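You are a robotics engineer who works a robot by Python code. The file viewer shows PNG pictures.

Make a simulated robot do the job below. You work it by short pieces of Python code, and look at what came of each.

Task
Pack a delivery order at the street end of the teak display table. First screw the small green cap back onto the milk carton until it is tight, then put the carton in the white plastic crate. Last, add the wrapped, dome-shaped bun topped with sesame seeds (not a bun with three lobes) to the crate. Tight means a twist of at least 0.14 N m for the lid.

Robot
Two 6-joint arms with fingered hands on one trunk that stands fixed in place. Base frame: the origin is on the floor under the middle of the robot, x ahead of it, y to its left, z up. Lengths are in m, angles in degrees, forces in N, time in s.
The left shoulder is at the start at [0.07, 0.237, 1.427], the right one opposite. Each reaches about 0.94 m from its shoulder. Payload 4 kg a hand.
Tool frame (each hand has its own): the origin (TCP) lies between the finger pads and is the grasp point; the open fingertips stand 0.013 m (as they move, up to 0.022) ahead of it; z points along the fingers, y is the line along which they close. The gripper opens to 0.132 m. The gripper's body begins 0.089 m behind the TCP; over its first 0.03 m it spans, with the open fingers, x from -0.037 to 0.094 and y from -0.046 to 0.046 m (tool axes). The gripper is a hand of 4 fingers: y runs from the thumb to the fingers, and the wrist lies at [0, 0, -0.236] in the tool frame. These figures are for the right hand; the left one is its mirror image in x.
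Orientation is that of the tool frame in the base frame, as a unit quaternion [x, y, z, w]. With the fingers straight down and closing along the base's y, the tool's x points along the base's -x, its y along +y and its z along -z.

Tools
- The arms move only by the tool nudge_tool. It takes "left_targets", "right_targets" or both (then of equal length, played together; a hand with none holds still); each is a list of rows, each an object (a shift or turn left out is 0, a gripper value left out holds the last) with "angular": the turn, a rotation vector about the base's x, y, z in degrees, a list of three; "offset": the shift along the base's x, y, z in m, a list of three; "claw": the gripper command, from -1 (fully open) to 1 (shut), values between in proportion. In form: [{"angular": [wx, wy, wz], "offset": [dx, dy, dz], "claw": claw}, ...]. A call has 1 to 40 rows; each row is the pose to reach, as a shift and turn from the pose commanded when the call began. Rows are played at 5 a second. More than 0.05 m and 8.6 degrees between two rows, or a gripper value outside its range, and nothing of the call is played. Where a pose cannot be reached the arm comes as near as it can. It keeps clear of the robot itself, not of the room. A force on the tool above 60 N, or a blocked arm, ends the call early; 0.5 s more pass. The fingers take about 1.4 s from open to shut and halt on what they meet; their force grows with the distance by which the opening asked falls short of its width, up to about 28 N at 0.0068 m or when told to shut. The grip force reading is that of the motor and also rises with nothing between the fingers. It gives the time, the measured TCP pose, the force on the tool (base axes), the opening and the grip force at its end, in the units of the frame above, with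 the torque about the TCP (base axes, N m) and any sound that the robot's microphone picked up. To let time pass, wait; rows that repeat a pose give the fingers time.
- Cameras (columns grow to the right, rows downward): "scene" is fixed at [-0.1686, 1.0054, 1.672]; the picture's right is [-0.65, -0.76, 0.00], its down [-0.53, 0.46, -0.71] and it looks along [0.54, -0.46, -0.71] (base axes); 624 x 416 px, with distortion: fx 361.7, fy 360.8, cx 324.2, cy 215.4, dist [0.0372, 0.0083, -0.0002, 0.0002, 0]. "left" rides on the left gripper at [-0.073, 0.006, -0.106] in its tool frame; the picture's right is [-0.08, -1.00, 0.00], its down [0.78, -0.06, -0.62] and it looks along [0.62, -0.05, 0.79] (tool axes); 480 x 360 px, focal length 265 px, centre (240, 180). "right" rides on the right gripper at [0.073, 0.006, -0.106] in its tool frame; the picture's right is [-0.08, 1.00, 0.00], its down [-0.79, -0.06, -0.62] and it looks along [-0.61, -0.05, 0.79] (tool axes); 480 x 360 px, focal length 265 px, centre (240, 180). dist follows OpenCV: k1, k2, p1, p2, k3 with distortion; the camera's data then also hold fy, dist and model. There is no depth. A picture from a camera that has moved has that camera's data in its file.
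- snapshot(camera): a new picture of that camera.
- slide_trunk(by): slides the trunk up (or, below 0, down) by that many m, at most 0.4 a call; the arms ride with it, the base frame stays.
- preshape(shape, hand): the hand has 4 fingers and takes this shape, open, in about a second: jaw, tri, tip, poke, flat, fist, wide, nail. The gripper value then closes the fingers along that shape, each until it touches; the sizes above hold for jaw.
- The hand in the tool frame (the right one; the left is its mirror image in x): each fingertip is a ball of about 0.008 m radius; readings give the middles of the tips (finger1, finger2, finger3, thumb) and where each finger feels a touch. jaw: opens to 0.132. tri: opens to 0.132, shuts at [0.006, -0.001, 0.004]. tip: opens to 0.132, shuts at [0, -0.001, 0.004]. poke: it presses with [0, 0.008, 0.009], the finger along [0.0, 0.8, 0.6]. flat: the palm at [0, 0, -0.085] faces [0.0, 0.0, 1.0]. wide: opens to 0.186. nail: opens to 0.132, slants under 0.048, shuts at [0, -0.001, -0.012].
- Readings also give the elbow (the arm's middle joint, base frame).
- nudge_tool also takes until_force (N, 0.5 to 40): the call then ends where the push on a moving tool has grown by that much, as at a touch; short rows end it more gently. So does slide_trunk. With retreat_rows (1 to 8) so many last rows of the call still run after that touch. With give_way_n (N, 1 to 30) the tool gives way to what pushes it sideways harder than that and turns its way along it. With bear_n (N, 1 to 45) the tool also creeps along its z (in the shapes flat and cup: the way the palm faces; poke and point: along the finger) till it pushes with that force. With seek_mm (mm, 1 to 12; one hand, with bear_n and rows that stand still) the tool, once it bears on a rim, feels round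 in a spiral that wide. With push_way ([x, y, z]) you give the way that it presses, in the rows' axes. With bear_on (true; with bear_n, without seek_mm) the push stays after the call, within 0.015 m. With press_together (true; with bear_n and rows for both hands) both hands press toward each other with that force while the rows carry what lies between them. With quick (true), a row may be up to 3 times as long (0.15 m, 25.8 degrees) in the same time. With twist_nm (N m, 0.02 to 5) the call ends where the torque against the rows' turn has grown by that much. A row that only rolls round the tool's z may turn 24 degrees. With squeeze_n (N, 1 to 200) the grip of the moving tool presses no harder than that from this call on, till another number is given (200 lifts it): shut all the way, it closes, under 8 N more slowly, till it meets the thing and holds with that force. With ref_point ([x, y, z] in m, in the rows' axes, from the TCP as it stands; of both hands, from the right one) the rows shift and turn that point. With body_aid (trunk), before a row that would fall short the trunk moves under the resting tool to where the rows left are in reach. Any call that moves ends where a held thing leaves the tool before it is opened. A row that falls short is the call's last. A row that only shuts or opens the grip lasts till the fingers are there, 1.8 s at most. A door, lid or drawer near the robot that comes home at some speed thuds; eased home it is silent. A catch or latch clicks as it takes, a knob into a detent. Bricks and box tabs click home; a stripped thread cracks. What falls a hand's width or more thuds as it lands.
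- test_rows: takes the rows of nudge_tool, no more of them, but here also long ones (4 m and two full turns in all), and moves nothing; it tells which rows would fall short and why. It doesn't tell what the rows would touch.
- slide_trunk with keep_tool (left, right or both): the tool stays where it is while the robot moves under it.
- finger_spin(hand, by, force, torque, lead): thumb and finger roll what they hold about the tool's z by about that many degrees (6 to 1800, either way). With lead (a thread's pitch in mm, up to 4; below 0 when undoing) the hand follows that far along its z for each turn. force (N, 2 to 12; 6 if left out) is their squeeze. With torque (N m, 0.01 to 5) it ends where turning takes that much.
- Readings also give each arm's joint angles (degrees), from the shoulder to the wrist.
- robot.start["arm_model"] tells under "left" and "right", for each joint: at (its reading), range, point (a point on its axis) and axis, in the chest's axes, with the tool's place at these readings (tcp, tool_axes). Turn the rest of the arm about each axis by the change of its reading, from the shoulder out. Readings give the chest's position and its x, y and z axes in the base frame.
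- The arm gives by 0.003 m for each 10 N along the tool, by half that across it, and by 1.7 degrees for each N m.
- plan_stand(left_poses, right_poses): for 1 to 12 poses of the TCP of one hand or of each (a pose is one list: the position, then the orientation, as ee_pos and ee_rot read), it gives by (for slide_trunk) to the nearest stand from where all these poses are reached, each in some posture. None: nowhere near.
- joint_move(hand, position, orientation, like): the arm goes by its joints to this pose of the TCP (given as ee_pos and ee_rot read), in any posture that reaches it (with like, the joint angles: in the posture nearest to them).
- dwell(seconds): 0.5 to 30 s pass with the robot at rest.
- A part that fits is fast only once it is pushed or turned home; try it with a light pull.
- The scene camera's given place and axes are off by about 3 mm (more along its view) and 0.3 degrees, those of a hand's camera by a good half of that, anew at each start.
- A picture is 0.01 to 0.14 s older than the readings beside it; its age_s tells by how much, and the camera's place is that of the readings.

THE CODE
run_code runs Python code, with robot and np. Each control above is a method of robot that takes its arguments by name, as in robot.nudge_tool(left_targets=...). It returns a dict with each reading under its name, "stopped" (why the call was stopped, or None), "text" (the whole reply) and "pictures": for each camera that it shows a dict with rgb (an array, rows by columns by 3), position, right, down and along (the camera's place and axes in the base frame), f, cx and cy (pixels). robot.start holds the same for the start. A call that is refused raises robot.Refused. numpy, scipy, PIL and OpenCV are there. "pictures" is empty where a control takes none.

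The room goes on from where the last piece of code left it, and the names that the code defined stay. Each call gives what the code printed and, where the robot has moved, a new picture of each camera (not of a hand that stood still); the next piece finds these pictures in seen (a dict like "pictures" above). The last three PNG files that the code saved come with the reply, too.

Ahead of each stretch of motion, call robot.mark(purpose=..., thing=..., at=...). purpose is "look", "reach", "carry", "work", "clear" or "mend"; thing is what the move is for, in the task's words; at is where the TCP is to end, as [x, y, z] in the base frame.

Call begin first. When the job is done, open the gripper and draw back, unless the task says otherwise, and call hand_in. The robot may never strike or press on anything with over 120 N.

Request:
begin()

```text
The code runs in /workdir/runs/start0.
clock: 0.0
left_ee_pos: [0.6985, 0.2368, 1.1117]
left_ee_rot: [0.0, 1.0, 0.0, 0.0]
left_force: [-1.0, -0.8, -0.3]
left_torque: [-0.01, -0.02, 0.01]
left_finger_gap: 0.1318
left_grip_force: 0.0
left_shape: jaw
left_fingertips: [[-0.0227, 0.0746, 0.0047], [-0.0002, 0.0738, 0.0049], [0.0238, 0.0737, 0.0051], [0.0007, -0.0765, 0.0036]]
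left_joint angles: [52.8, 0.0, 0.0, 61.5, 0.0, -114.3, 90.0]
left_elbow: [0.3718, 0.2353, 1.233]
right_ee_pos: [0.6989, -0.2364, 1.1101]
right_ee_rot: [-0.001, 1.0, 0.0, 0.0]
right_force: [0.0, -0.8, 0.4]
right_torque: [-0.02, 0.02, 0.0]
right_finger_gap: 0.1319
right_grip_force: 0.1
right_shape: jaw
right_fingertips: [[0.0228, 0.0742, 0.0049], [0.0001, 0.0736, 0.0056], [-0.0237, 0.0733, 0.0049], [0.0002, -0.0752, 0.0036]]
right_joint angles: [52.8, 0.0, 0.0, 61.5, 0.0, -114.3, -90.0]
right_elbow: [0.3742, -0.2376, 1.2358]
trunk travel left (down, up): [-0.91, 0.03]
chest position: [0.0012, 0.0008, 1.4276]
chest axes: [[1.0, 0.0, -0.0004], [0.0, 1.0, 0.0], [0.0004, 0.0, 1.0]]
at 0 s; pictures: scene, right, left
```

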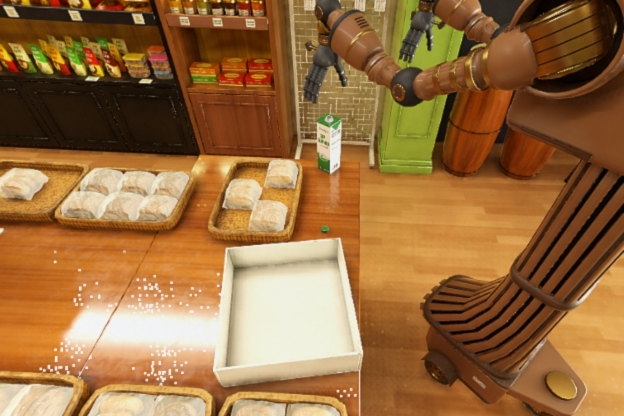

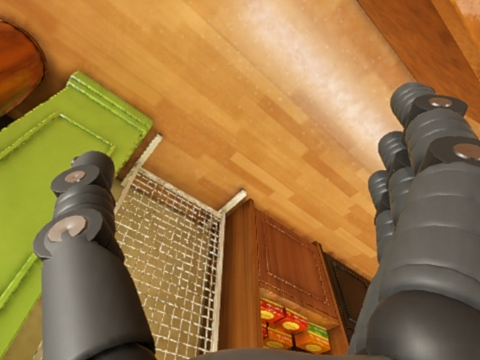

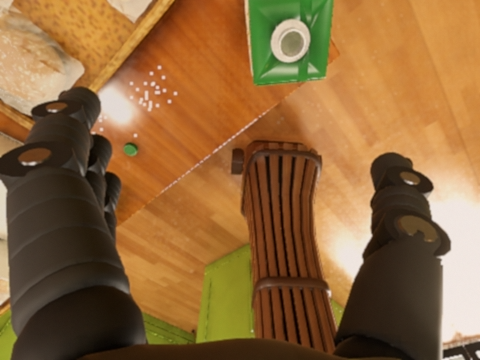

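```python
import numpy as np, cv2, json
from PIL import Image
S=robot.start
print(S.keys())
for k,v in S['pictures'].items():
    print(k,{a:(b if a!='rgb' else b.shape) for a,b in v.items()})
print(S['arm_model'])
def save(p,name,box=None,s=3):
    im=Image.fromarray(p['rgb'])
    if box: im=im.crop(box)
    im=im.resize((im.width*s,im.height*s),Image.LANCZOS); im.save(name)
P0=S['pictures']
save(P0['scene'],'a.png',(190,100,400,260),6)
save(P0['left'],'b.png',None,3)
save(P0['scene'],'c.png',None,2)
```

```text
dict_keys(['stopped', 'text', 'clock', 'left_ee_pos', 'left_ee_rot', 'left_force', 'left_torque', 'left_finger_gap', 'left_grip_force', 'left_shape', 'left_fingertips', 'left_joint angles', 'left_elbow', 'right_ee_pos', 'right_ee_rot', 'right_force', 'right_torque', 'right_finger_gap', 'right_grip_force', 'right_shape', 'right_fingertips', 'right_joint angles', 'right_elbow', 'trunk travel left (down, up)', 'chest position', 'chest axes', 'pictures', 'arm_model'])
scene {'position': array([-0.1686,  1.0054,  1.672 ]), 'right': array([-0.6544, -0.7561,  0.    ]), 'down': array([-0.5333,  0.4616, -0.7089]), 'along': array([ 0.536 , -0.4639, -0.7053]), 'f': 361.7, 'cx': 324.2, 'cy': 215.4, 'fy': 360.8, 'dist': array([ 0.0372,  0.0083, -0.0002,  0.0002,  0.    ]), 'model': 'radial', 'age_s': 0.13, 'rgb': (416, 624, 3)}
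right {'position': array([ 0.627 , -0.2326,  1.2197]), 'right': array([ 7.64e-02,  9.97e-01, -2.00e-04]), 'down': array([ 0.7863, -0.0601,  0.6149]), 'along': array([ 0.613 , -0.0471, -0.7886]), 'f': 264.8, 'cx': 240.0, 'cy': 180.0, 'age_s': 0.124, 'rgb': (360, 480, 3)}
left {'position': array([0.772 , 0.2435, 1.2163]), 'right': array([ 0.0768, -0.9971, -0.    ]), 'down': array([-0.7845, -0.0604,  0.6172]), 'along': array([-0.6154, -0.0474, -0.7868]), 'f': 264.8, 'cx': 240.0, 'cy': 180.0, 'age_s': 0.115, 'rgb': (360, 480, 3)}
{'left': {'at': [52.8, 0.0, 0.0, 61.47, 0.0, -114.27, 90.01], 'range': [[-66.0, 170.0], [-23.0, 147.0], [0.0, 0.0], [2.0, 144.0], [-164.0, 164.0], [-115.0, 115.0], [-172.0, 172.0]], 'point': [[0.0694, 0.1637, 0.0003], [0.0694, 0.2367, 0.0003], [0.1551, 0.2367, -0.0647], [0.3739, 0.2367, -0.1914], [0.4864, 0.2367, -0.1749], [0.6981, 0.2367, -0.0793], [0.6981, 0.2367, -0.1343]], 'axis': [[0.0, -1.0, 0.0], [0.6043, 0.0, 0.7968], [0.0, 0.0, 0.0], [0.0, -1.0, -0.0001], [-0.9114, 0.0, -0.4114], [0.0, -1.0, 0.0], [-0.0005, 0.0, 1.0]], 'slides': [False, False, False, False, False, False, False], 'tcp': [0.6982, 0.2367, -0.3157], 'tool_axes': [[-1.0, -0.0002, -0.0005], [-0.0002, 1.0, 0.0], [0.0005, 0.0, -1.0]]}, 'right': {'at': [52.82, -0.02, 0.0, 61.52, -0.05, -114.33, -90.04], 'range': [[-66.0, 170.0], [-23.0, 147.0], [0.0, 0.0], [2.0, 144.0], [-164.0, 164.0], [-115.0, 115.0], [-172.0, 172.0]], 'point': [[0.0694, -0.1638, 0.0003], [0.0694, -0.2367, 0.0003], [0.1551, -0.2367, -0.0647], [0.3739, -0.2366, -0.1913], [0.4864, -0.2366, -0.1747], [0.698, -0.2365, -0.0789], [0.6981, -0.2366, -0.1339]], 'axis': [[0.0, -1.0, 0.0], [-0.6041, 0.0, -0.7969], [0.0, 0.0, 0.0], [0.0003, -1.0, -0.0003], [0.911, 0.0002, 0.4124], [0.0, -1.0, 0.0005], [0.0004, -0.0005, -1.0]],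 'slides': [False, False, False, False, False, False, False], 'tcp': [0.6981, -0.2367, -0.3153], 'tool_axes': [[-1.0, -0.0007, -0.0004], [-0.0007, 1.0, -0.0005], [0.0004, -0.0005, -1.0]]}}
at 0 s; pictures: a.png, b.png, c.png
```

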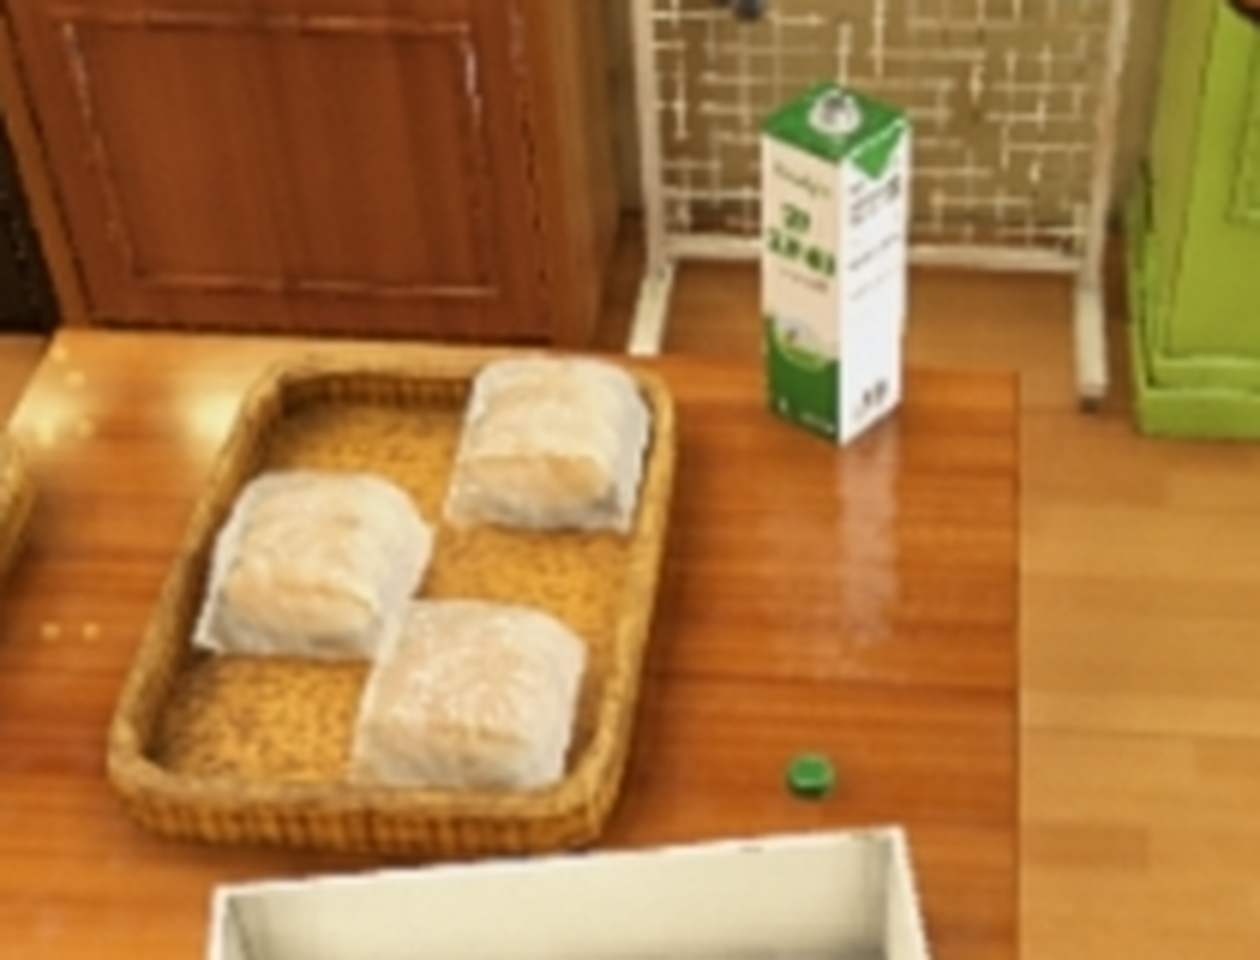

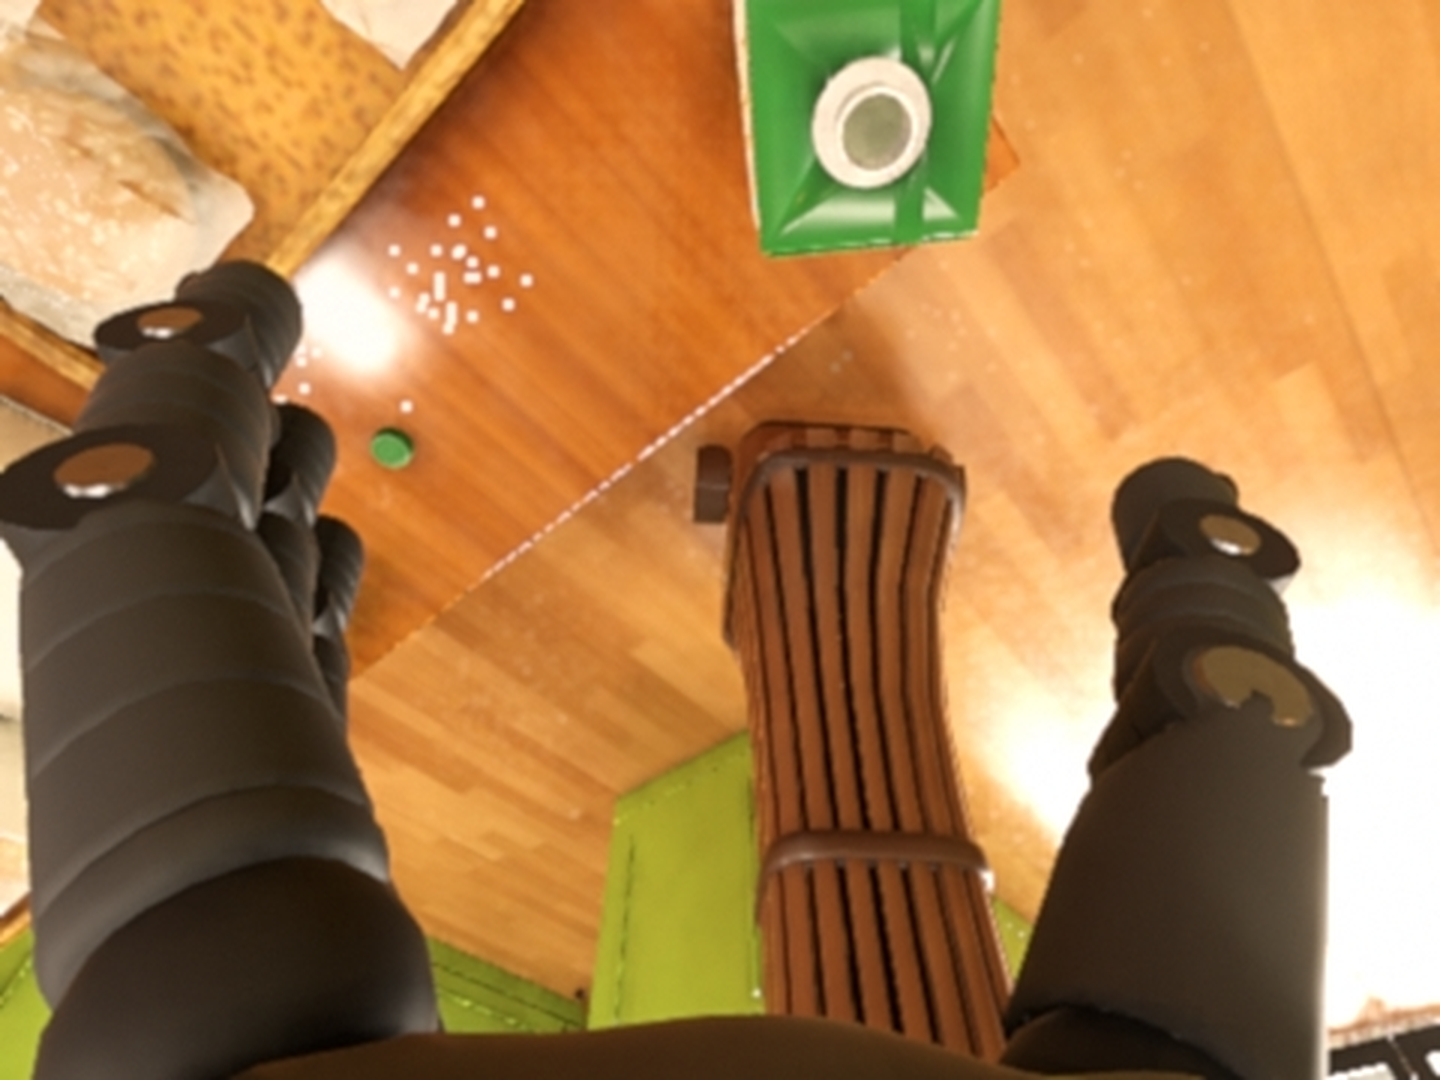

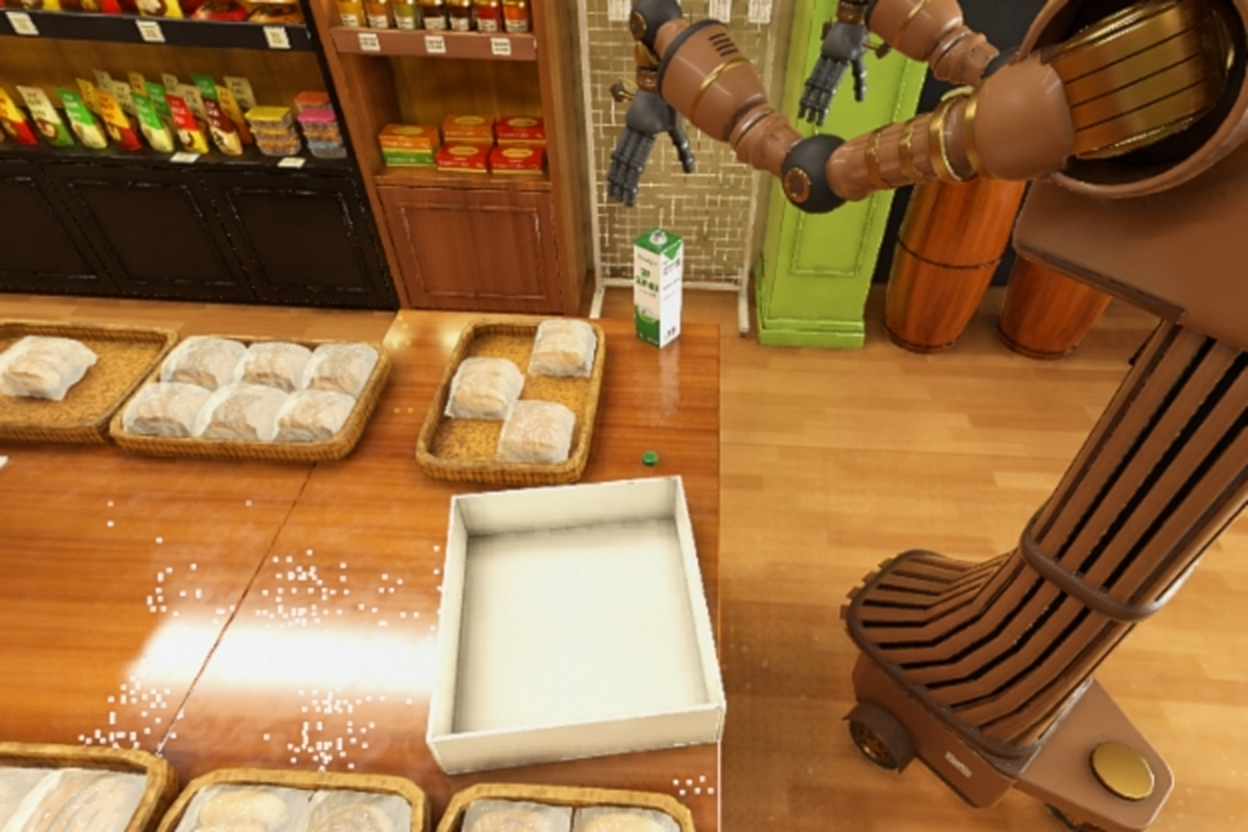

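```python
from scipy.spatial.transform import Rotation as Rot
def ray(p,u,v):
    fy=p.get('fy',p['f'])
    if 'dist' in p and p['dist'] is not None:
        K=np.array([[p['f'],0,p['cx']],[0,fy,p['cy']],[0,0,1]])
        x,y=cv2.undistortPoints(np.array([[[u,v]]],float),K,np.array(p['dist']))[0,0]
    else:
        x,y=(u-p['cx'])/p['f'],(v-p['cy'])/fy
    d=np.array(p['along'])+x*np.array(p['right'])+y*np.array(p['down'])
    return np.array(p['position']),d/np.linalg.norm(d)
def tri(*obs):
    A=np.zeros((3,3));b=np.zeros(3);rs=[ray(*o) for o in obs]
    for o,d in rs:
        M=np.eye(3)-np.outer(d,d);A+=M;b+=M@o
    X=np.linalg.solve(A,b)
    return X,[float(np.linalg.norm(np.cross(X-o,d))) for o,d in rs]
def onz(p,u,v,z):
    o,d=ray(p,u,v);return o+d*(z-o[2])/d[2]
def proj(p,X):
    X=np.array(X,float)-p['position'];x=X@p['right']/(X@p['along']);y=X@p['down']/(X@p['along'])
    if 'dist' in p and p['dist'] is not None:
        k=p['dist'];r=x*x+y*y;s=1+k[0]*r+k[1]*r*r
        x,y=x*s+2*k[2]*x*y+k[3]*(r+2*x*x),y*s+k[2]*(r+2*y*y)+2*k[3]*x*y
    return np.array([p['cx']+p['f']*x,p['cy']+p.get('fy',p['f'])*y])
np.set_printoptions(precision=4,suppress=True)
sc,L=P0['scene'],P0['left']
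def A(u,v): return (sc,190+u/6-0.5,100+v/6-0.5)
def B(u,v): return (L,u/3-.5,v/3-.5)
print('cap',tri(A(810,772),B(391,447)))
print('neck',tri(A(836,100),B(877,127)))
print('table corner',tri(A(1018,372),B(1019,161)))
print('carton top corner near -x,+y',tri(A(838,160),B(762,254)))
print('carton top corner near -x,-y',tri(A(910,118),B(978,236)))
save(sc,'a.png',(305,105,355,180),14)
save(L,'b.png',(230,0,350,100),10)
save(L,'c.png',(105,125,155,175),16)
```

```text
cap (array([0.4774, 0.4438, 0.758 ]), [0.0008851408032680847, 0.0008851408032679978])
neck (array([0.7333, 0.2009, 0.9881]), [0.0010246212472517571, 0.0010246212472517452])
table corner (array([0.6809, 0.0743, 0.75  ]), [0.00040404136083163676, 0.000404041360831657])
carton top corner near -x,+y (array([0.696 , 0.2284, 0.9749]), [0.00379251079515602, 0.003792510795156213])
carton top corner near -x,-y (array([0.7049, 0.1636, 0.9746]), [0.0018961756185521526, 0.0018961756185523042])
at 0 s; pictures: a.png, b.png, c.png
```

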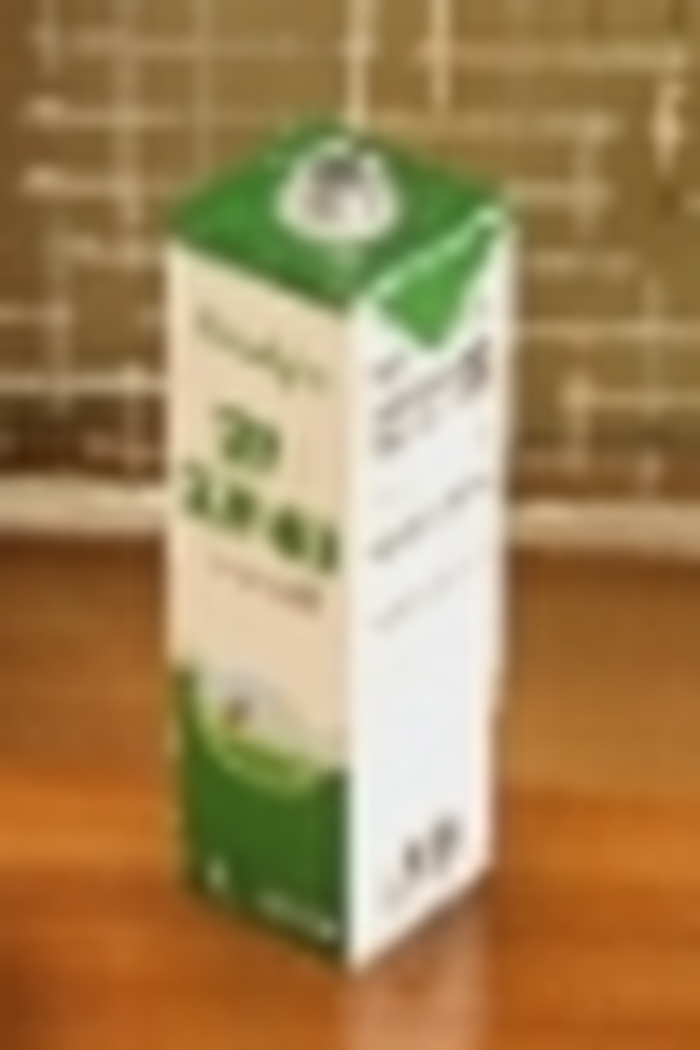

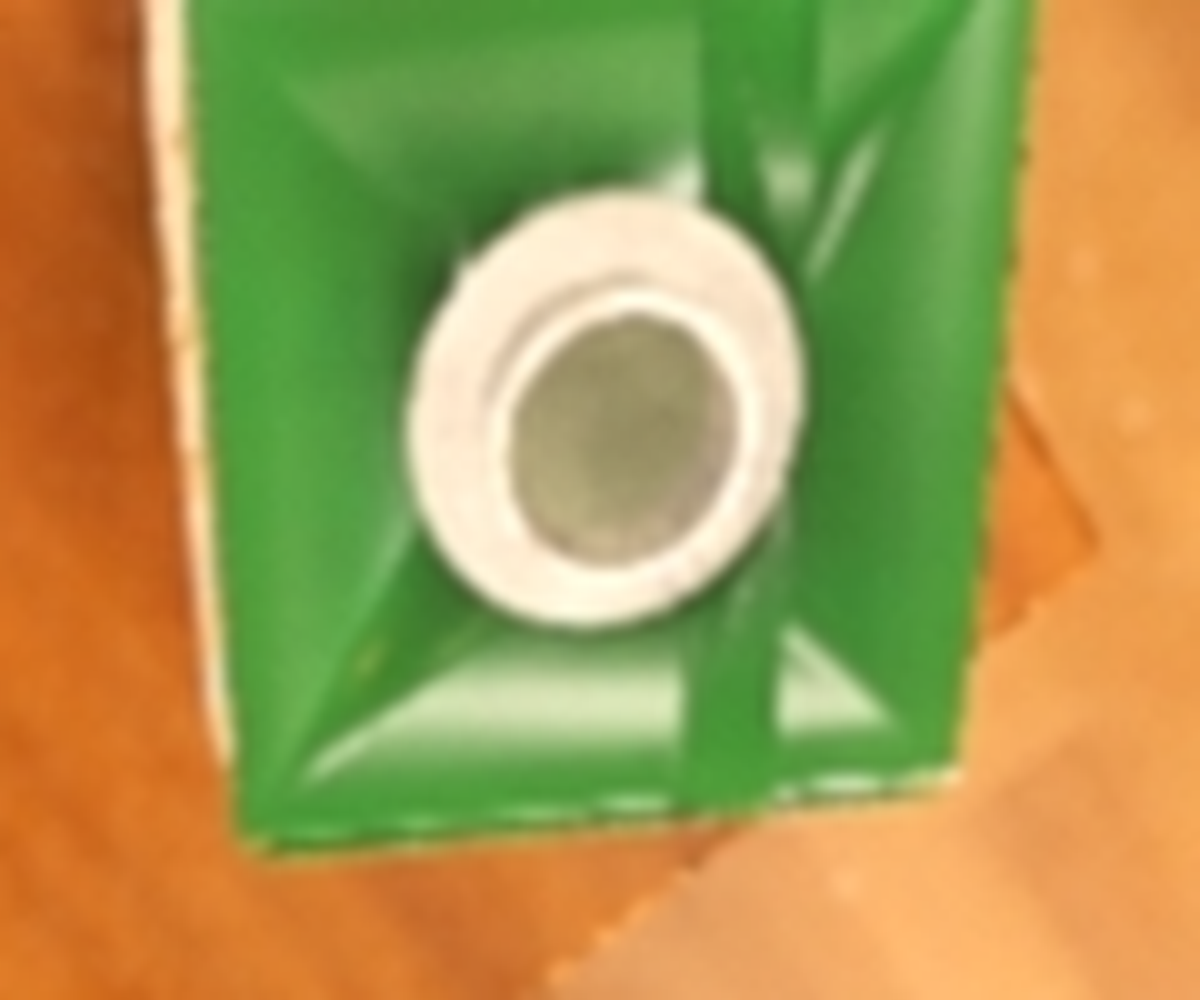

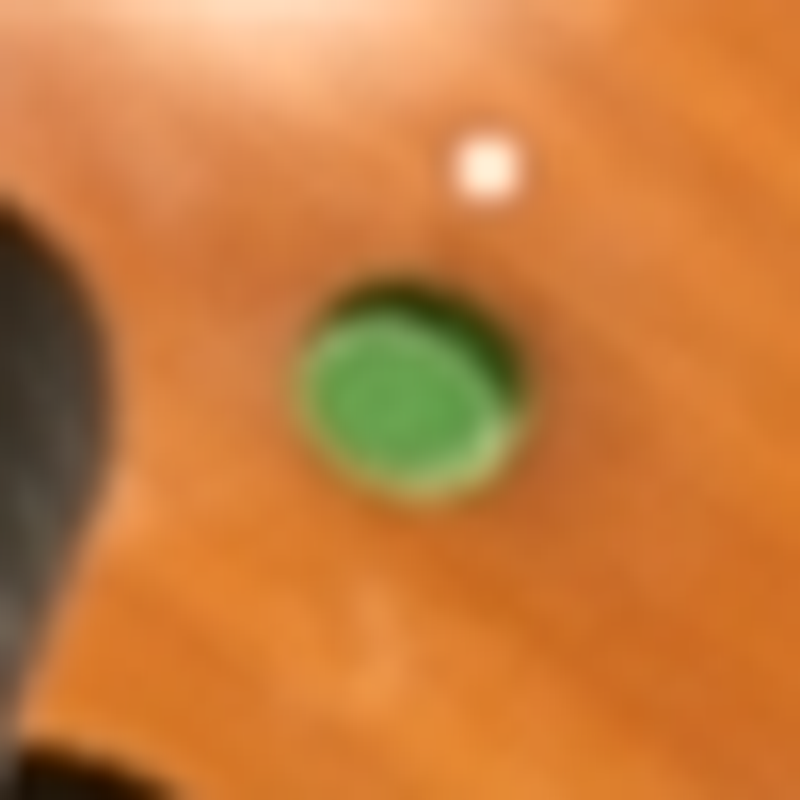

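```python
def A2(u,v): return (sc,305+u/14-0.5,105+v/14-0.5)
def B2(u,v): return (L,230+u/10-.5,v/10-.5)
def C2(u,v): return (L,105+u/16-.5,125+v/16-.5)
for n,q in dict(near=(352,972),left=(183,895),right=(495,868)).items(): print('bottom',n,onz(*A2(*q),0.75))
for n,q in dict(near=(352,308),left=(170,228),right=(516,205),far=(325,112)).items(): print('top',n,onz(*A2(*q),0.975))
for n,q in dict(a=(240,855),b=(962,785),c=(187,0),d=(1045,0)).items(): print('top L',n,onz(*B2(*q),0.975))
print('neck',tri(A2(337,175),B2(624,440)))
print('flange',tri(A2(338,198),B2(607,408)))
for z in (0.98,0.988):
    print('neck outer', [onz(*B2(*q),z) for q in [(490,450),(760,425),(635,288),(610,595)]])
    print('neck inner', [onz(*B2(*q),z) for q in [(510,450),(738,425),(635,312),(610,568)]])
print('flange', [onz(*B2(*q),0.978) for q in [(408,440),(806,385),(625,187),(585,630)]])
print('cap top',[onz(*C2(*q),0.76) for q in [(297,385),(512,425),(385,312),(425,500),(404,405)]])
print('cap bottom',[onz(*C2(*q),0.75) for q in [(400,275),(528,385)]])
save(sc,'a.png',(205,225,375,395),7)
save(sc,'b.png',(205,150,310,250),11)
save(L,'c.png',(0,0,180,160),7)
```

```text
bottom near [0.6995 0.2246 0.75  ]
bottom left [0.7599 0.2383 0.75  ]
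bottom right [0.7089 0.1594 0.75  ]
top near [0.6941 0.2327 0.975 ]
top left [0.7552 0.2428 0.975 ]
top right [0.704  0.1658 0.975 ]
top far [0.774  0.1719 0.975 ]
top L a [0.693  0.2252 0.975 ]
top L b [0.7041 0.1618 0.975 ]
top L c [0.7564 0.2361 0.975 ]
top L d [0.7613 0.1715 0.975 ]
neck (array([0.7324, 0.2013, 0.9856]), [0.002318760654073578, 0.0023187606540734105])
flange (array([0.733 , 0.2012, 0.9783]), [0.0016794583536418942, 0.0016794583536420612])
neck outer [array([0.7285, 0.2089, 0.98  ]), array([0.732 , 0.1875, 0.98  ]), array([0.7408, 0.1995, 0.98  ]), array([0.7184, 0.1971, 0.98  ])]
neck inner [array([0.7287, 0.2073, 0.98  ]), array([0.7319, 0.1893, 0.98  ]), array([0.7392, 0.1992, 0.98  ]), array([0.7205, 0.1975, 0.98  ])]
neck outer [array([0.73  , 0.2101, 0.988 ]), array([0.7334, 0.1894, 0.988 ]), array([0.7419, 0.201 , 0.988 ]), array([0.7202, 0.1987, 0.988 ])]
neck inner [array([0.7301, 0.2085, 0.988 ]), array([0.7332, 0.1911, 0.988 ]), array([0.7403, 0.2007, 0.988 ]), array([0.7223, 0.199 , 0.988 ])]
flange [array([0.7284, 0.2154, 0.978 ]), array([0.7348, 0.184 , 0.978 ]), array([0.7472, 0.2013, 0.978 ]), array([0.7151, 0.1983, 0.978 ])]
cap top [array([0.4769, 0.4558, 0.76  ]), array([0.473 , 0.4299, 0.76  ]), array([0.4885, 0.4429, 0.76  ]), array([0.4608, 0.4428, 0.76  ]), array([0.475 , 0.4429, 0.76  ])]
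cap bottom [array([0.4878, 0.4444, 0.75  ]), array([0.4727, 0.4309, 0.75  ])]
at 0 s; pictures: a.png, b.png, c.png
```

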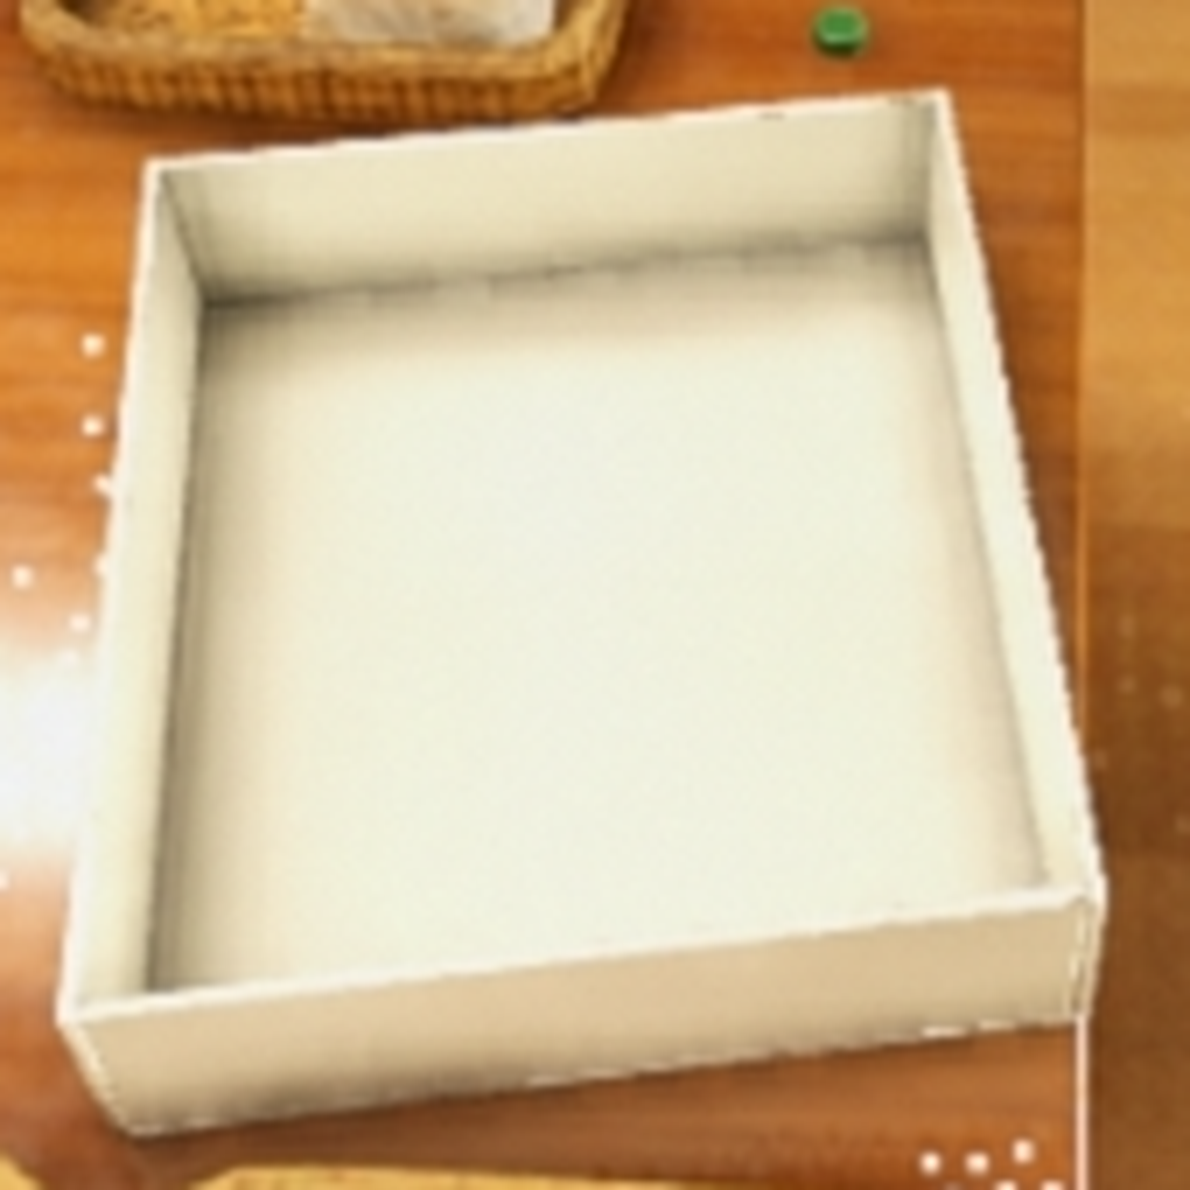

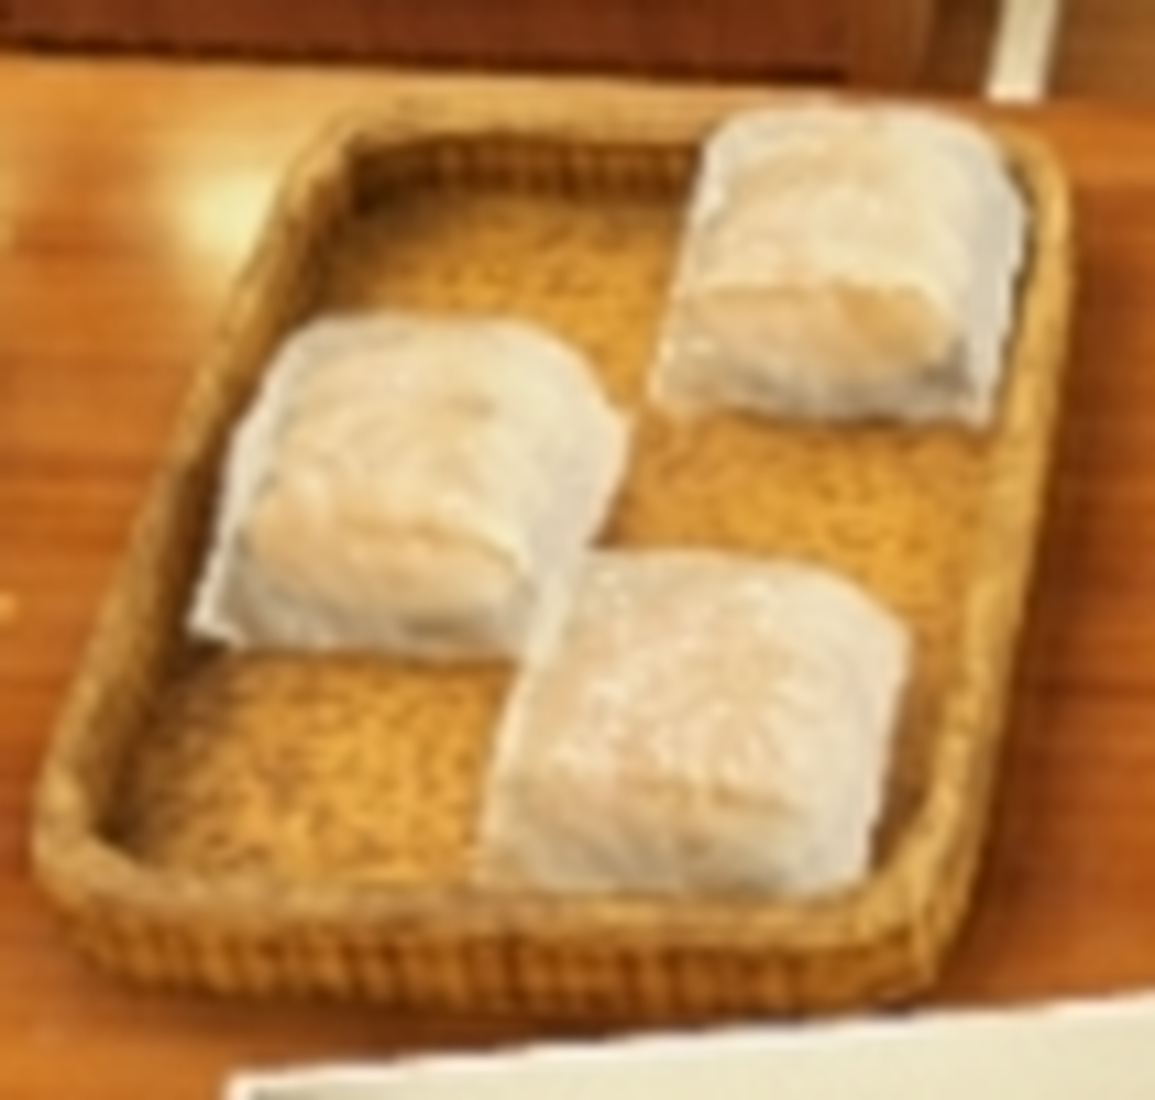

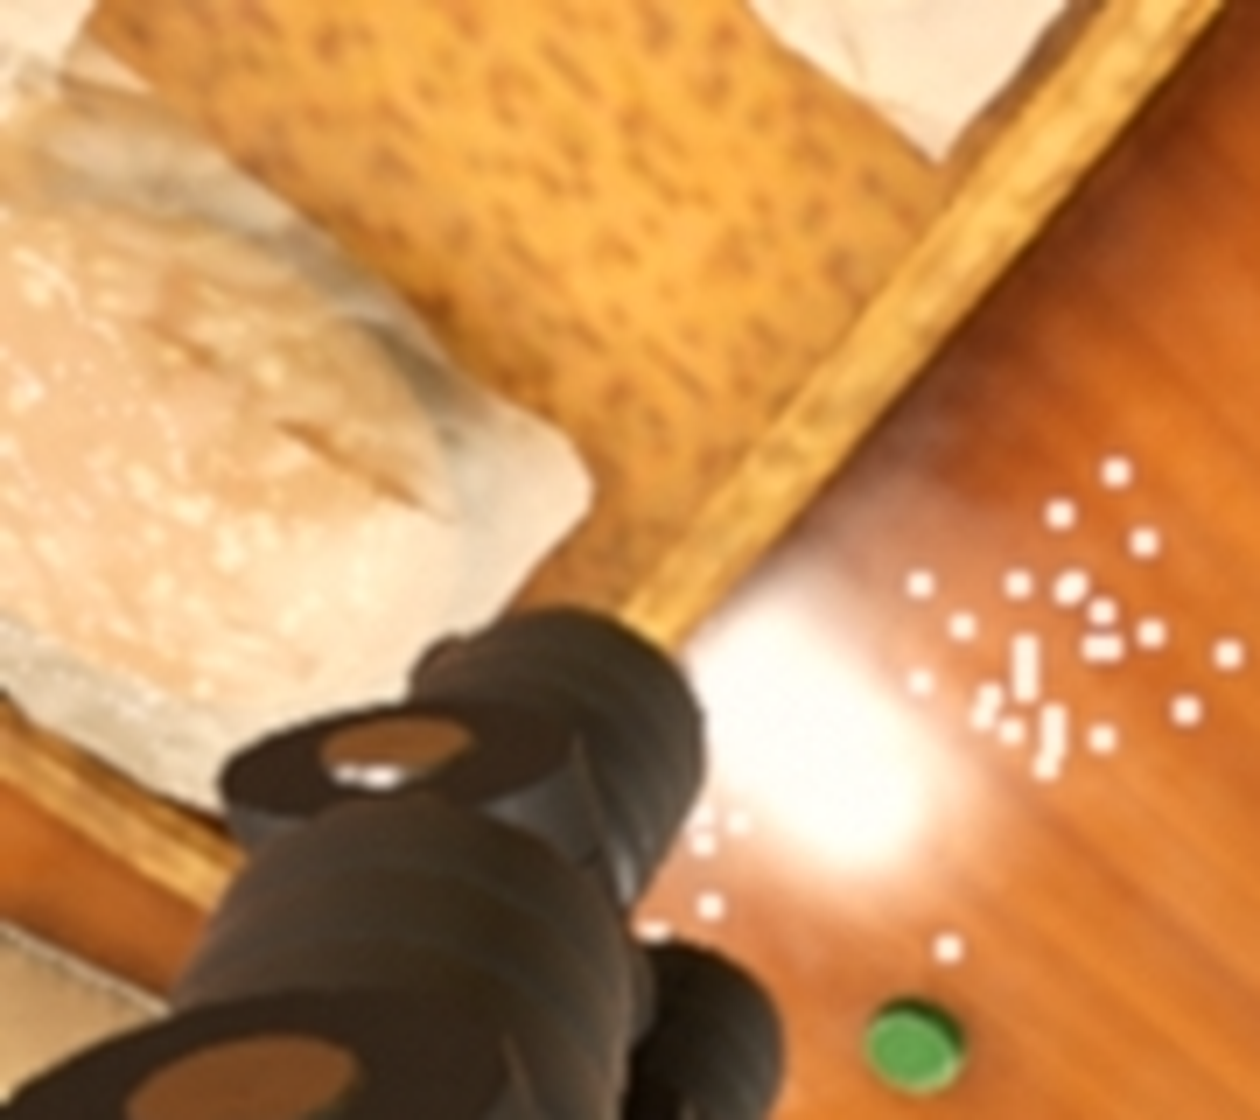

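```python
def A3(u,v): return (sc,205+u/7-0.5,225+v/7-0.5)
def A4(u,v): return (sc,205+u/11-0.5,150+v/11-0.5)
print('bottoms',onz(*A3(130,1135),.75),onz(*A3(1088,1020),.75))
print('inner floor',onz(*A3(203,305),.755),onz(*A3(928,238),.755))
for z in (.83,.84,.85,.86):
    print(z,[onz(*A3(*q),z) for q in [(60,1020),(1105,893),(947,92),(148,160)]])
print('bun corners',[onz(*A4(*q),.765) for q in [(475,880),(868,890),(910,640),(585,555)]], 'top',onz(*A4(690,700),.81))
print('tray rim',[onz(*A4(*q),.79) for q in [(35,850),(960,930),(1075,160),(340,110)]])
print('other buns',onz(*A4(410,440),.81),onz(*A4(850,230),.81))
print('table edge',onz(sc,359.5,170,.75),onz(sc,359.5,400,.75))
def C3(u,v): return (L,u/7-.5,v/7-.5)
print('bun corner',tri(A4(910,640),C3(590,480)))
print('bun2 corner',tri(A4(990,422),C3(940,160)))
```

```text
bottoms [0.2459 0.9714 0.75  ] [0.0553 0.6929 0.75  ]
inner floor [0.5369 0.7699 0.755 ] [0.3527 0.4996 0.755 ]
0.83 [array([0.2569, 0.9737, 0.83  ]), array([0.0622, 0.6856, 0.83  ]), array([0.3653, 0.4793, 0.83  ]), array([0.5624, 0.7667, 0.83  ])]
0.84 [array([0.2518, 0.974 , 0.84  ]), array([0.0594, 0.6894, 0.84  ]), array([0.359 , 0.4855, 0.84  ]), array([0.5537, 0.7695, 0.84  ])]
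0.85 [array([0.2468, 0.9744, 0.85  ]), array([0.0567, 0.6932, 0.85  ]), array([0.3526, 0.4918, 0.85  ]), array([0.545 , 0.7724, 0.85  ])]
0.86 [array([0.2417, 0.9748, 0.86  ]), array([0.054, 0.697, 0.86 ]), array([0.3463, 0.498 , 0.86  ]), array([0.5364, 0.7752, 0.86  ])]
bun corners [array([0.64  , 0.6513, 0.765 ]), array([0.5567, 0.5617, 0.765 ]), array([0.6387, 0.4843, 0.765 ]), array([0.7438, 0.5422, 0.765 ])] top [0.6214 0.5776 0.81  ]
tray rim [array([0.7154, 0.7548, 0.79  ]), array([0.5056, 0.5628, 0.79  ]), array([0.7821, 0.2997, 0.79  ]), array([0.9838, 0.4871, 0.79  ])]
other buns [0.7836 0.5774 0.81  ] [0.7802 0.4007 0.81  ]
table edge [0.6383 0.1142 0.75  ] [0.007  0.7428 0.75  ]
bun corner (array([0.6328, 0.4861, 0.77  ]), [0.001683907631693994, 0.0016839076316942459])
bun2 corner (array([0.7043, 0.3967, 0.7679]), [0.0029311159880206646, 0.0029311159880204473])
at 0 s; pictures: none, as the robot has not moved
```

```python
from scipy.optimize import least_squares
AM=S['arm_model']
def fk(h,q,zc):
    m=AM[h];T=np.eye(4);pts=[]
    for i in range(7):
        p=np.array(m['point'][i]);pts.append(T[:3,:3]@p+T[:3,3]+[0.001,0.0008,zc])
        if i==2: continue
        R=Rot.from_rotvec(np.array(m['axis'][i])*np.radians(q[i]-m['at'][i])).as_matrix()
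        M=np.eye(4);M[:3,:3]=R;M[:3,3]=p-R@p;T=T@M
    return T[:3,:3]@np.array(m['tcp'])+T[:3,3]+[0.001,0.0008,zc],T[:3,:3]@np.array(m['tool_axes']).T,pts
def ik(h,p,R,zc,q0=None):
    m=AM[h];idx=[0,1,3,4,5,6];rg=np.array(m['range'])[idx]
    q0=np.array(m['at'] if q0 is None else q0,float)
    def f(x):
        q=np.zeros(7);q[idx]=x;pp,RR,_=fk(h,q,zc)
        return np.r_[pp-p,0.2*Rot.from_matrix(RR@R.T).as_rotvec()]
    r=least_squares(f,np.clip(q0[idx],rg[:,0]+.01,rg[:,1]-.01),bounds=(rg[:,0],rg[:,1]))
    q=np.zeros(7);q[idx]=r.x
    return q,float(np.linalg.norm(r.fun))
def Rdown(yaw): return Rot.from_euler('z',yaw,degrees=True).as_matrix()@np.diag([-1.,1,-1])
def Rside(yaw,tilt,flip=1):
    a,t=np.radians([yaw,tilt]);z=np.array([np.cos(a)*np.cos(t),np.sin(a)*np.cos(t),-np.sin(t)])
    y=flip*np.array([np.sin(a),-np.cos(a),0]);return np.c_[np.cross(y,z),y,z]
C=np.array([0.732,0.2005,0.0])
for zc in (1.35,1.30,1.25,1.2):
    print('zc',zc,'left on neck',*ik('left',C+[0,0,.985],Rdown(0),zc), 'above',*ik('left',C+[0,0,1.02],Rdown(0),zc))
    for yaw in (100,85,70,55):
        for tilt in (0,25,45):
            for back in (0.0,):
                R=Rside(yaw,tilt)
                q,e=min((ik('right',C+[0,0,.90]-back*R[:,2],R,zc,q0) for q0 in ([50,-10,0,30,-60,-60,0],[50,-10,0,30,90,60,0])),key=lambda t:t[1])
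                print('  ',yaw,tilt,q.round(0),round(e,4))
```

```text
zc 1.35 left on neck [  58.165    -3.3611    0.       42.5376   -1.8028 -100.7701   92.517 ] 2.6111224203138672e-11 above [  59.5303   -3.4272    0.       45.7784   -1.8004 -105.3749   92.4752] 1.6880991042115069e-09
   100 0 [ 52. -16.   0.  10.  80. -62. -26.] 0.1039
   100 25 [ 57. -18.   0.  10.  57. -58. -15.] 0.076
   100 45 [ 61. -21.   0.  10.  36. -57.  -4.] 0.064
   85 0 [ 50. -16.   0.  10.  88. -55. -30.] 0.073
   85 25 [ 55. -18.   0.  10.  61. -51. -12.] 0.0454
   85 45 [ 60. -22.   0.  10.  36. -51.   7.] 0.0392
   70 0 [ 47. -18.   0.  10.  98. -47. -37.] 0.0455
   70 25 [ 54. -20.   0.  10.  65. -41.  -9.] 0.0167
   70 45 [ 59. -23.   0.  10.  33. -44.  19.] 0.0165
   55 0 [ 45. -20.   0.  10. 114. -39. -50.] 0.0238
   55 25 [ 42. -23.   0.  29.  52. -33.   8.] 0.0
   55 45 [ 62. -23.   0.   3.  36. -34.  26.] 0.0191
zc 1.3 left on neck [  60.3091   -3.4495    0.       46.7998   -1.7864 -107.1744   92.4679] 6.9205852529205015e-09 above [  62.5127   -3.4871    0.       48.4417   -1.7222 -111.0177   92.4745] 1.0513377139351395e-12
   100 0 [ 55. -16.   0.  10.  81. -66. -23.] 0.0866
   100 25 [ 61. -18.   0.  10.  58. -63. -12.] 0.0613
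   100 45 [ 65. -21.   0.  10.  37. -62.  -1.] 0.0516
   85 0 [ 53. -16.   0.  10.  88. -58. -27.] 0.0541
   85 25 [ 59. -18.   0.  10.  61. -55.  -8.] 0.0293
   85 45 [ 64. -22.   0.  10.  36. -56.  10.] 0.0259
   70 0 [ 50. -18.   0.  10.  98. -51. -34.] 0.0248
   70 25 [ 54. -20.   0.  18.  59. -48.   0.] 0.0
   70 45 [ 65. -23.   0.   7.  34. -48.  21.] 0.0043
   55 0 [ 47. -20.   0.  10. 113. -42. -47.] 0.001
   55 25 [ 39. -23.   0.  41.  44. -42.  18.] 0.0117
   55 45 [ 67. -23.   0.   2.  35. -40.  30.] 0.0274
zc 1.25 left on neck [  63.6088   -3.4967    0.       48.8493   -1.6806 -112.5205   92.4874] 1.445397065126152e-12 above [  67.0749   -3.4906    0.       47.8086   -1.5091 -115.       92.577 ] 0.002588490916647043
   100 0 [ 58. -16.   0.  10.  82. -69. -20.] 0.0712
   100 25 [ 64. -18.   0.  10.  58. -67.  -9.] 0.0489
   100 45 [ 69. -22.   0.  10.  37. -67.   2.] 0.0416
   85 0 [ 56. -16.   0.  10.  88. -62. -23.] 0.0372
   85 25 [ 63. -18.   0.  10.  61. -59.  -5.] 0.0157
   85 45 [ 68. -22.   0.  10.  36. -61.  13.] 0.0153
   70 0 [ 54. -18.   0.  10.  97. -54. -30.] 0.0061
   70 25 [ 47. -21.   0.  39.  47. -56.  15.] 0.0
   70 45 [ 72. -23.   0.   2.  37. -51.  22.] 0.0097
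   55 0 [ 35. -22.   0.  41.  85. -39. -18.] 0.0
   55 25 [ 40. -23.   0.  48.  41. -50.  24.] 0.0226
   55 45 [ 57. -23.   0.  29.  26. -58.  39.] 0.0387
zc 1.2 left on neck [  69.6493   -3.4587    0.       44.9788   -1.3469 -115.       92.6783] 0.006852295951840923 above [  76.3914   -3.3645    0.       37.0934   -0.8874 -115.       92.9123] 0.013877579317029256
   100 0 [ 62. -16.   0.  10.  83. -72. -17.] 0.0576
   100 25 [ 68. -18.   0.  10.  59. -70.  -6.] 0.0387
   100 45 [ 73. -22.   0.  10.  38. -71.   4.] 0.0342
   85 0 [ 60. -17.   0.  10.  88. -64. -20.] 0.0223
   85 25 [ 67. -19.   0.  10.  60. -63.  -1.] 0.0045
   85 45 [ 73. -22.   0.  10.  36. -65.  16.] 0.0074
   70 0 [ 45. -19.   0.  34.  83. -55. -11.] 0.0
   70 25 [ 46. -23.   0.  48.  42. -62.  23.] 0.0
   70 45 [ 63. -23.   0.  28.  30. -67.  31.] 0.0183
   55 0 [ 34. -23.   0.  50.  76. -43.  -6.] 0.0091
   55 25 [ 41. -23.   0.  54.  39. -56.  29.] 0.0316
   55 45 [ 58. -23.   0.  36.  26. -66.  43.] 0.0455
at 0 s; pictures: none, as the robot has not moved
```

```python
for zc in (1.27,1.255):
    print('zc',zc,[ (z,ik('left',C+[0,0,z],Rdown(0),zc)[0][5].round(1)) for z in (.985,1.0,1.01,1.02)])
    for z in (.86,.89,.92):
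        for tilt in (0,10,20):
            out=[]
            for back in (0.005,0.015):
                best=None
                for yaw in range(100,55,-2):
                    R=Rside(yaw,tilt)
                    q,e=ik('right',C+[0,0,z]-back*R[:,2],R,zc,[50,-18,0,30,70,-60,0])
                    if e<1e-4 and q[3]>16: best=(back,yaw,q.round(0).tolist());break
                out.append(best)
            print('  ',z,tilt,out)
def quat(R): return Rot.from_matrix(R).as_quat().tolist()
for yaw,tilt,z,back in [(100,15,.9,.015),(90,15,.9,.015),(85,15,.9,.015),(80,15,.9,.015),(80,10,.88,.01)]:
    R=Rside(yaw,tilt)
    r=robot.plan_stand(left_poses=[list(C+[0,0,.985])+quat(Rdown(0)),list(C+[0,0,1.005])+quat(Rdown(0))],right_poses=[list(C+[0,0,z]-back*R[:,2])+quat(R)])
    print(yaw,tilt,z,back,r['text'])
```

```text
zc 1.27 [(0.985, np.float64(-110.5)), (1.0, np.float64(-112.0)), (1.01, np.float64(-113.0)), (1.02, np.float64(-113.9))]
   0.86 0 [None, (0.015, 56, [43.0, -19.0, 0.0, 18.0, 107.0, -43.0, -41.0])]
   0.86 10 [(0.005, 62, [45.0, -19.0, 0.0, 21.0, 84.0, -43.0, -21.0]), (0.015, 64, [44.0, -18.0, 0.0, 25.0, 81.0, -46.0, -17.0])]
   0.86 20 [(0.005, 68, [51.0, -19.0, 0.0, 19.0, 67.0, -46.0, -7.0]), (0.015, 70, [49.0, -18.0, 0.0, 22.0, 65.0, -50.0, -5.0])]
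   0.89 0 [(0.005, 60, [44.0, -19.0, 0.0, 22.0, 99.0, -45.0, -32.0]), (0.015, 62, [42.0, -18.0, 0.0, 25.0, 96.0, -48.0, -29.0])]
   0.89 10 [(0.005, 68, [48.0, -18.0, 0.0, 22.0, 80.0, -49.0, -15.0]), (0.015, 70, [48.0, -17.0, 0.0, 23.0, 79.0, -52.0, -14.0])]
   0.89 20 [(0.005, 72, [51.0, -19.0, 0.0, 24.0, 63.0, -52.0, -2.0]), (0.015, 74, [51.0, -18.0, 0.0, 25.0, 63.0, -55.0, -2.0])]
   0.92 0 [(0.005, 66, [46.0, -18.0, 0.0, 24.0, 92.0, -51.0, -24.0]), (0.015, 68, [46.0, -17.0, 0.0, 25.0, 91.0, -54.0, -22.0])]
   0.92 10 [(0.005, 72, [49.0, -18.0, 0.0, 26.0, 75.0, -54.0, -10.0]), (0.015, 74, [50.0, -17.0, 0.0, 25.0, 76.0, -57.0, -10.0])]
   0.92 20 [(0.005, 76, [54.0, -18.0, 0.0, 24.0, 62.0, -57.0, 0.0]), (0.015, 78, [55.0, -17.0, 0.0, 24.0, 63.0, -60.0, -1.0])]
zc 1.255 [(0.985, np.float64(-112.0)), (1.0, np.float64(-113.5)), (1.01, np.float64(-114.4)), (1.02, np.float64(-115.0))]
   0.86 0 [(0.005, 56, [42.0, -20.0, 0.0, 21.0, 104.0, -42.0, -38.0]), (0.015, 60, [44.0, -18.0, 0.0, 19.0, 102.0, -47.0, -36.0])]
   0.86 10 [(0.005, 66, [49.0, -18.0, 0.0, 17.0, 84.0, -47.0, -20.0]), (0.015, 68, [48.0, -17.0, 0.0, 20.0, 81.0, -50.0, -18.0])]
   0.86 20 [(0.005, 70, [50.0, -19.0, 0.0, 22.0, 64.0, -49.0, -4.0]), (0.015, 72, [50.0, -18.0, 0.0, 24.0, 64.0, -53.0, -3.0])]
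   0.89 0 [(0.005, 64, [46.0, -19.0, 0.0, 20.0, 96.0, -49.0, -29.0]), (0.015, 66, [46.0, -18.0, 0.0, 22.0, 94.0, -52.0, -27.0])]
   0.89 10 [(0.005, 70, [48.0, -18.0, 0.0, 24.0, 77.0, -52.0, -12.0]), (0.015, 72, [49.0, -17.0, 0.0, 25.0, 77.0, -55.0, -12.0])]
   0.89 20 [(0.005, 74, [52.0, -19.0, 0.0, 24.0, 62.0, -55.0, -0.0]), (0.015, 76, [53.0, -18.0, 0.0, 25.0, 63.0, -58.0, -1.0])]
   0.92 0 [(0.005, 70, [51.0, -18.0, 0.0, 18.0, 93.0, -55.0, -24.0]), (0.015, 72, [52.0, -17.0, 0.0, 17.0, 93.0, -58.0, -24.0])]
   0.92 10 [(0.005, 74, [50.0, -18.0, 0.0, 26.0, 74.0, -57.0, -8.0]), (0.015, 76, [51.0, -17.0, 0.0, 25.0, 75.0, -59.0, -8.0])]
   0.92 20 [(0.005, 78, [56.0, -18.0, 0.0, 23.0, 62.0, -60.0, 1.0]), (0.015, 80, [57.0, -17.0, 0.0, 22.0, 63.0, -62.0, -1.0])]
100 15 0.9 0.015 by: None
90 15 0.9 0.015 by: None
85 15 0.9 0.015 by: None
80 15 0.9 0.015 by: None
80 10 0.88 0.01 by: None
at 0 s; pictures: scene
```

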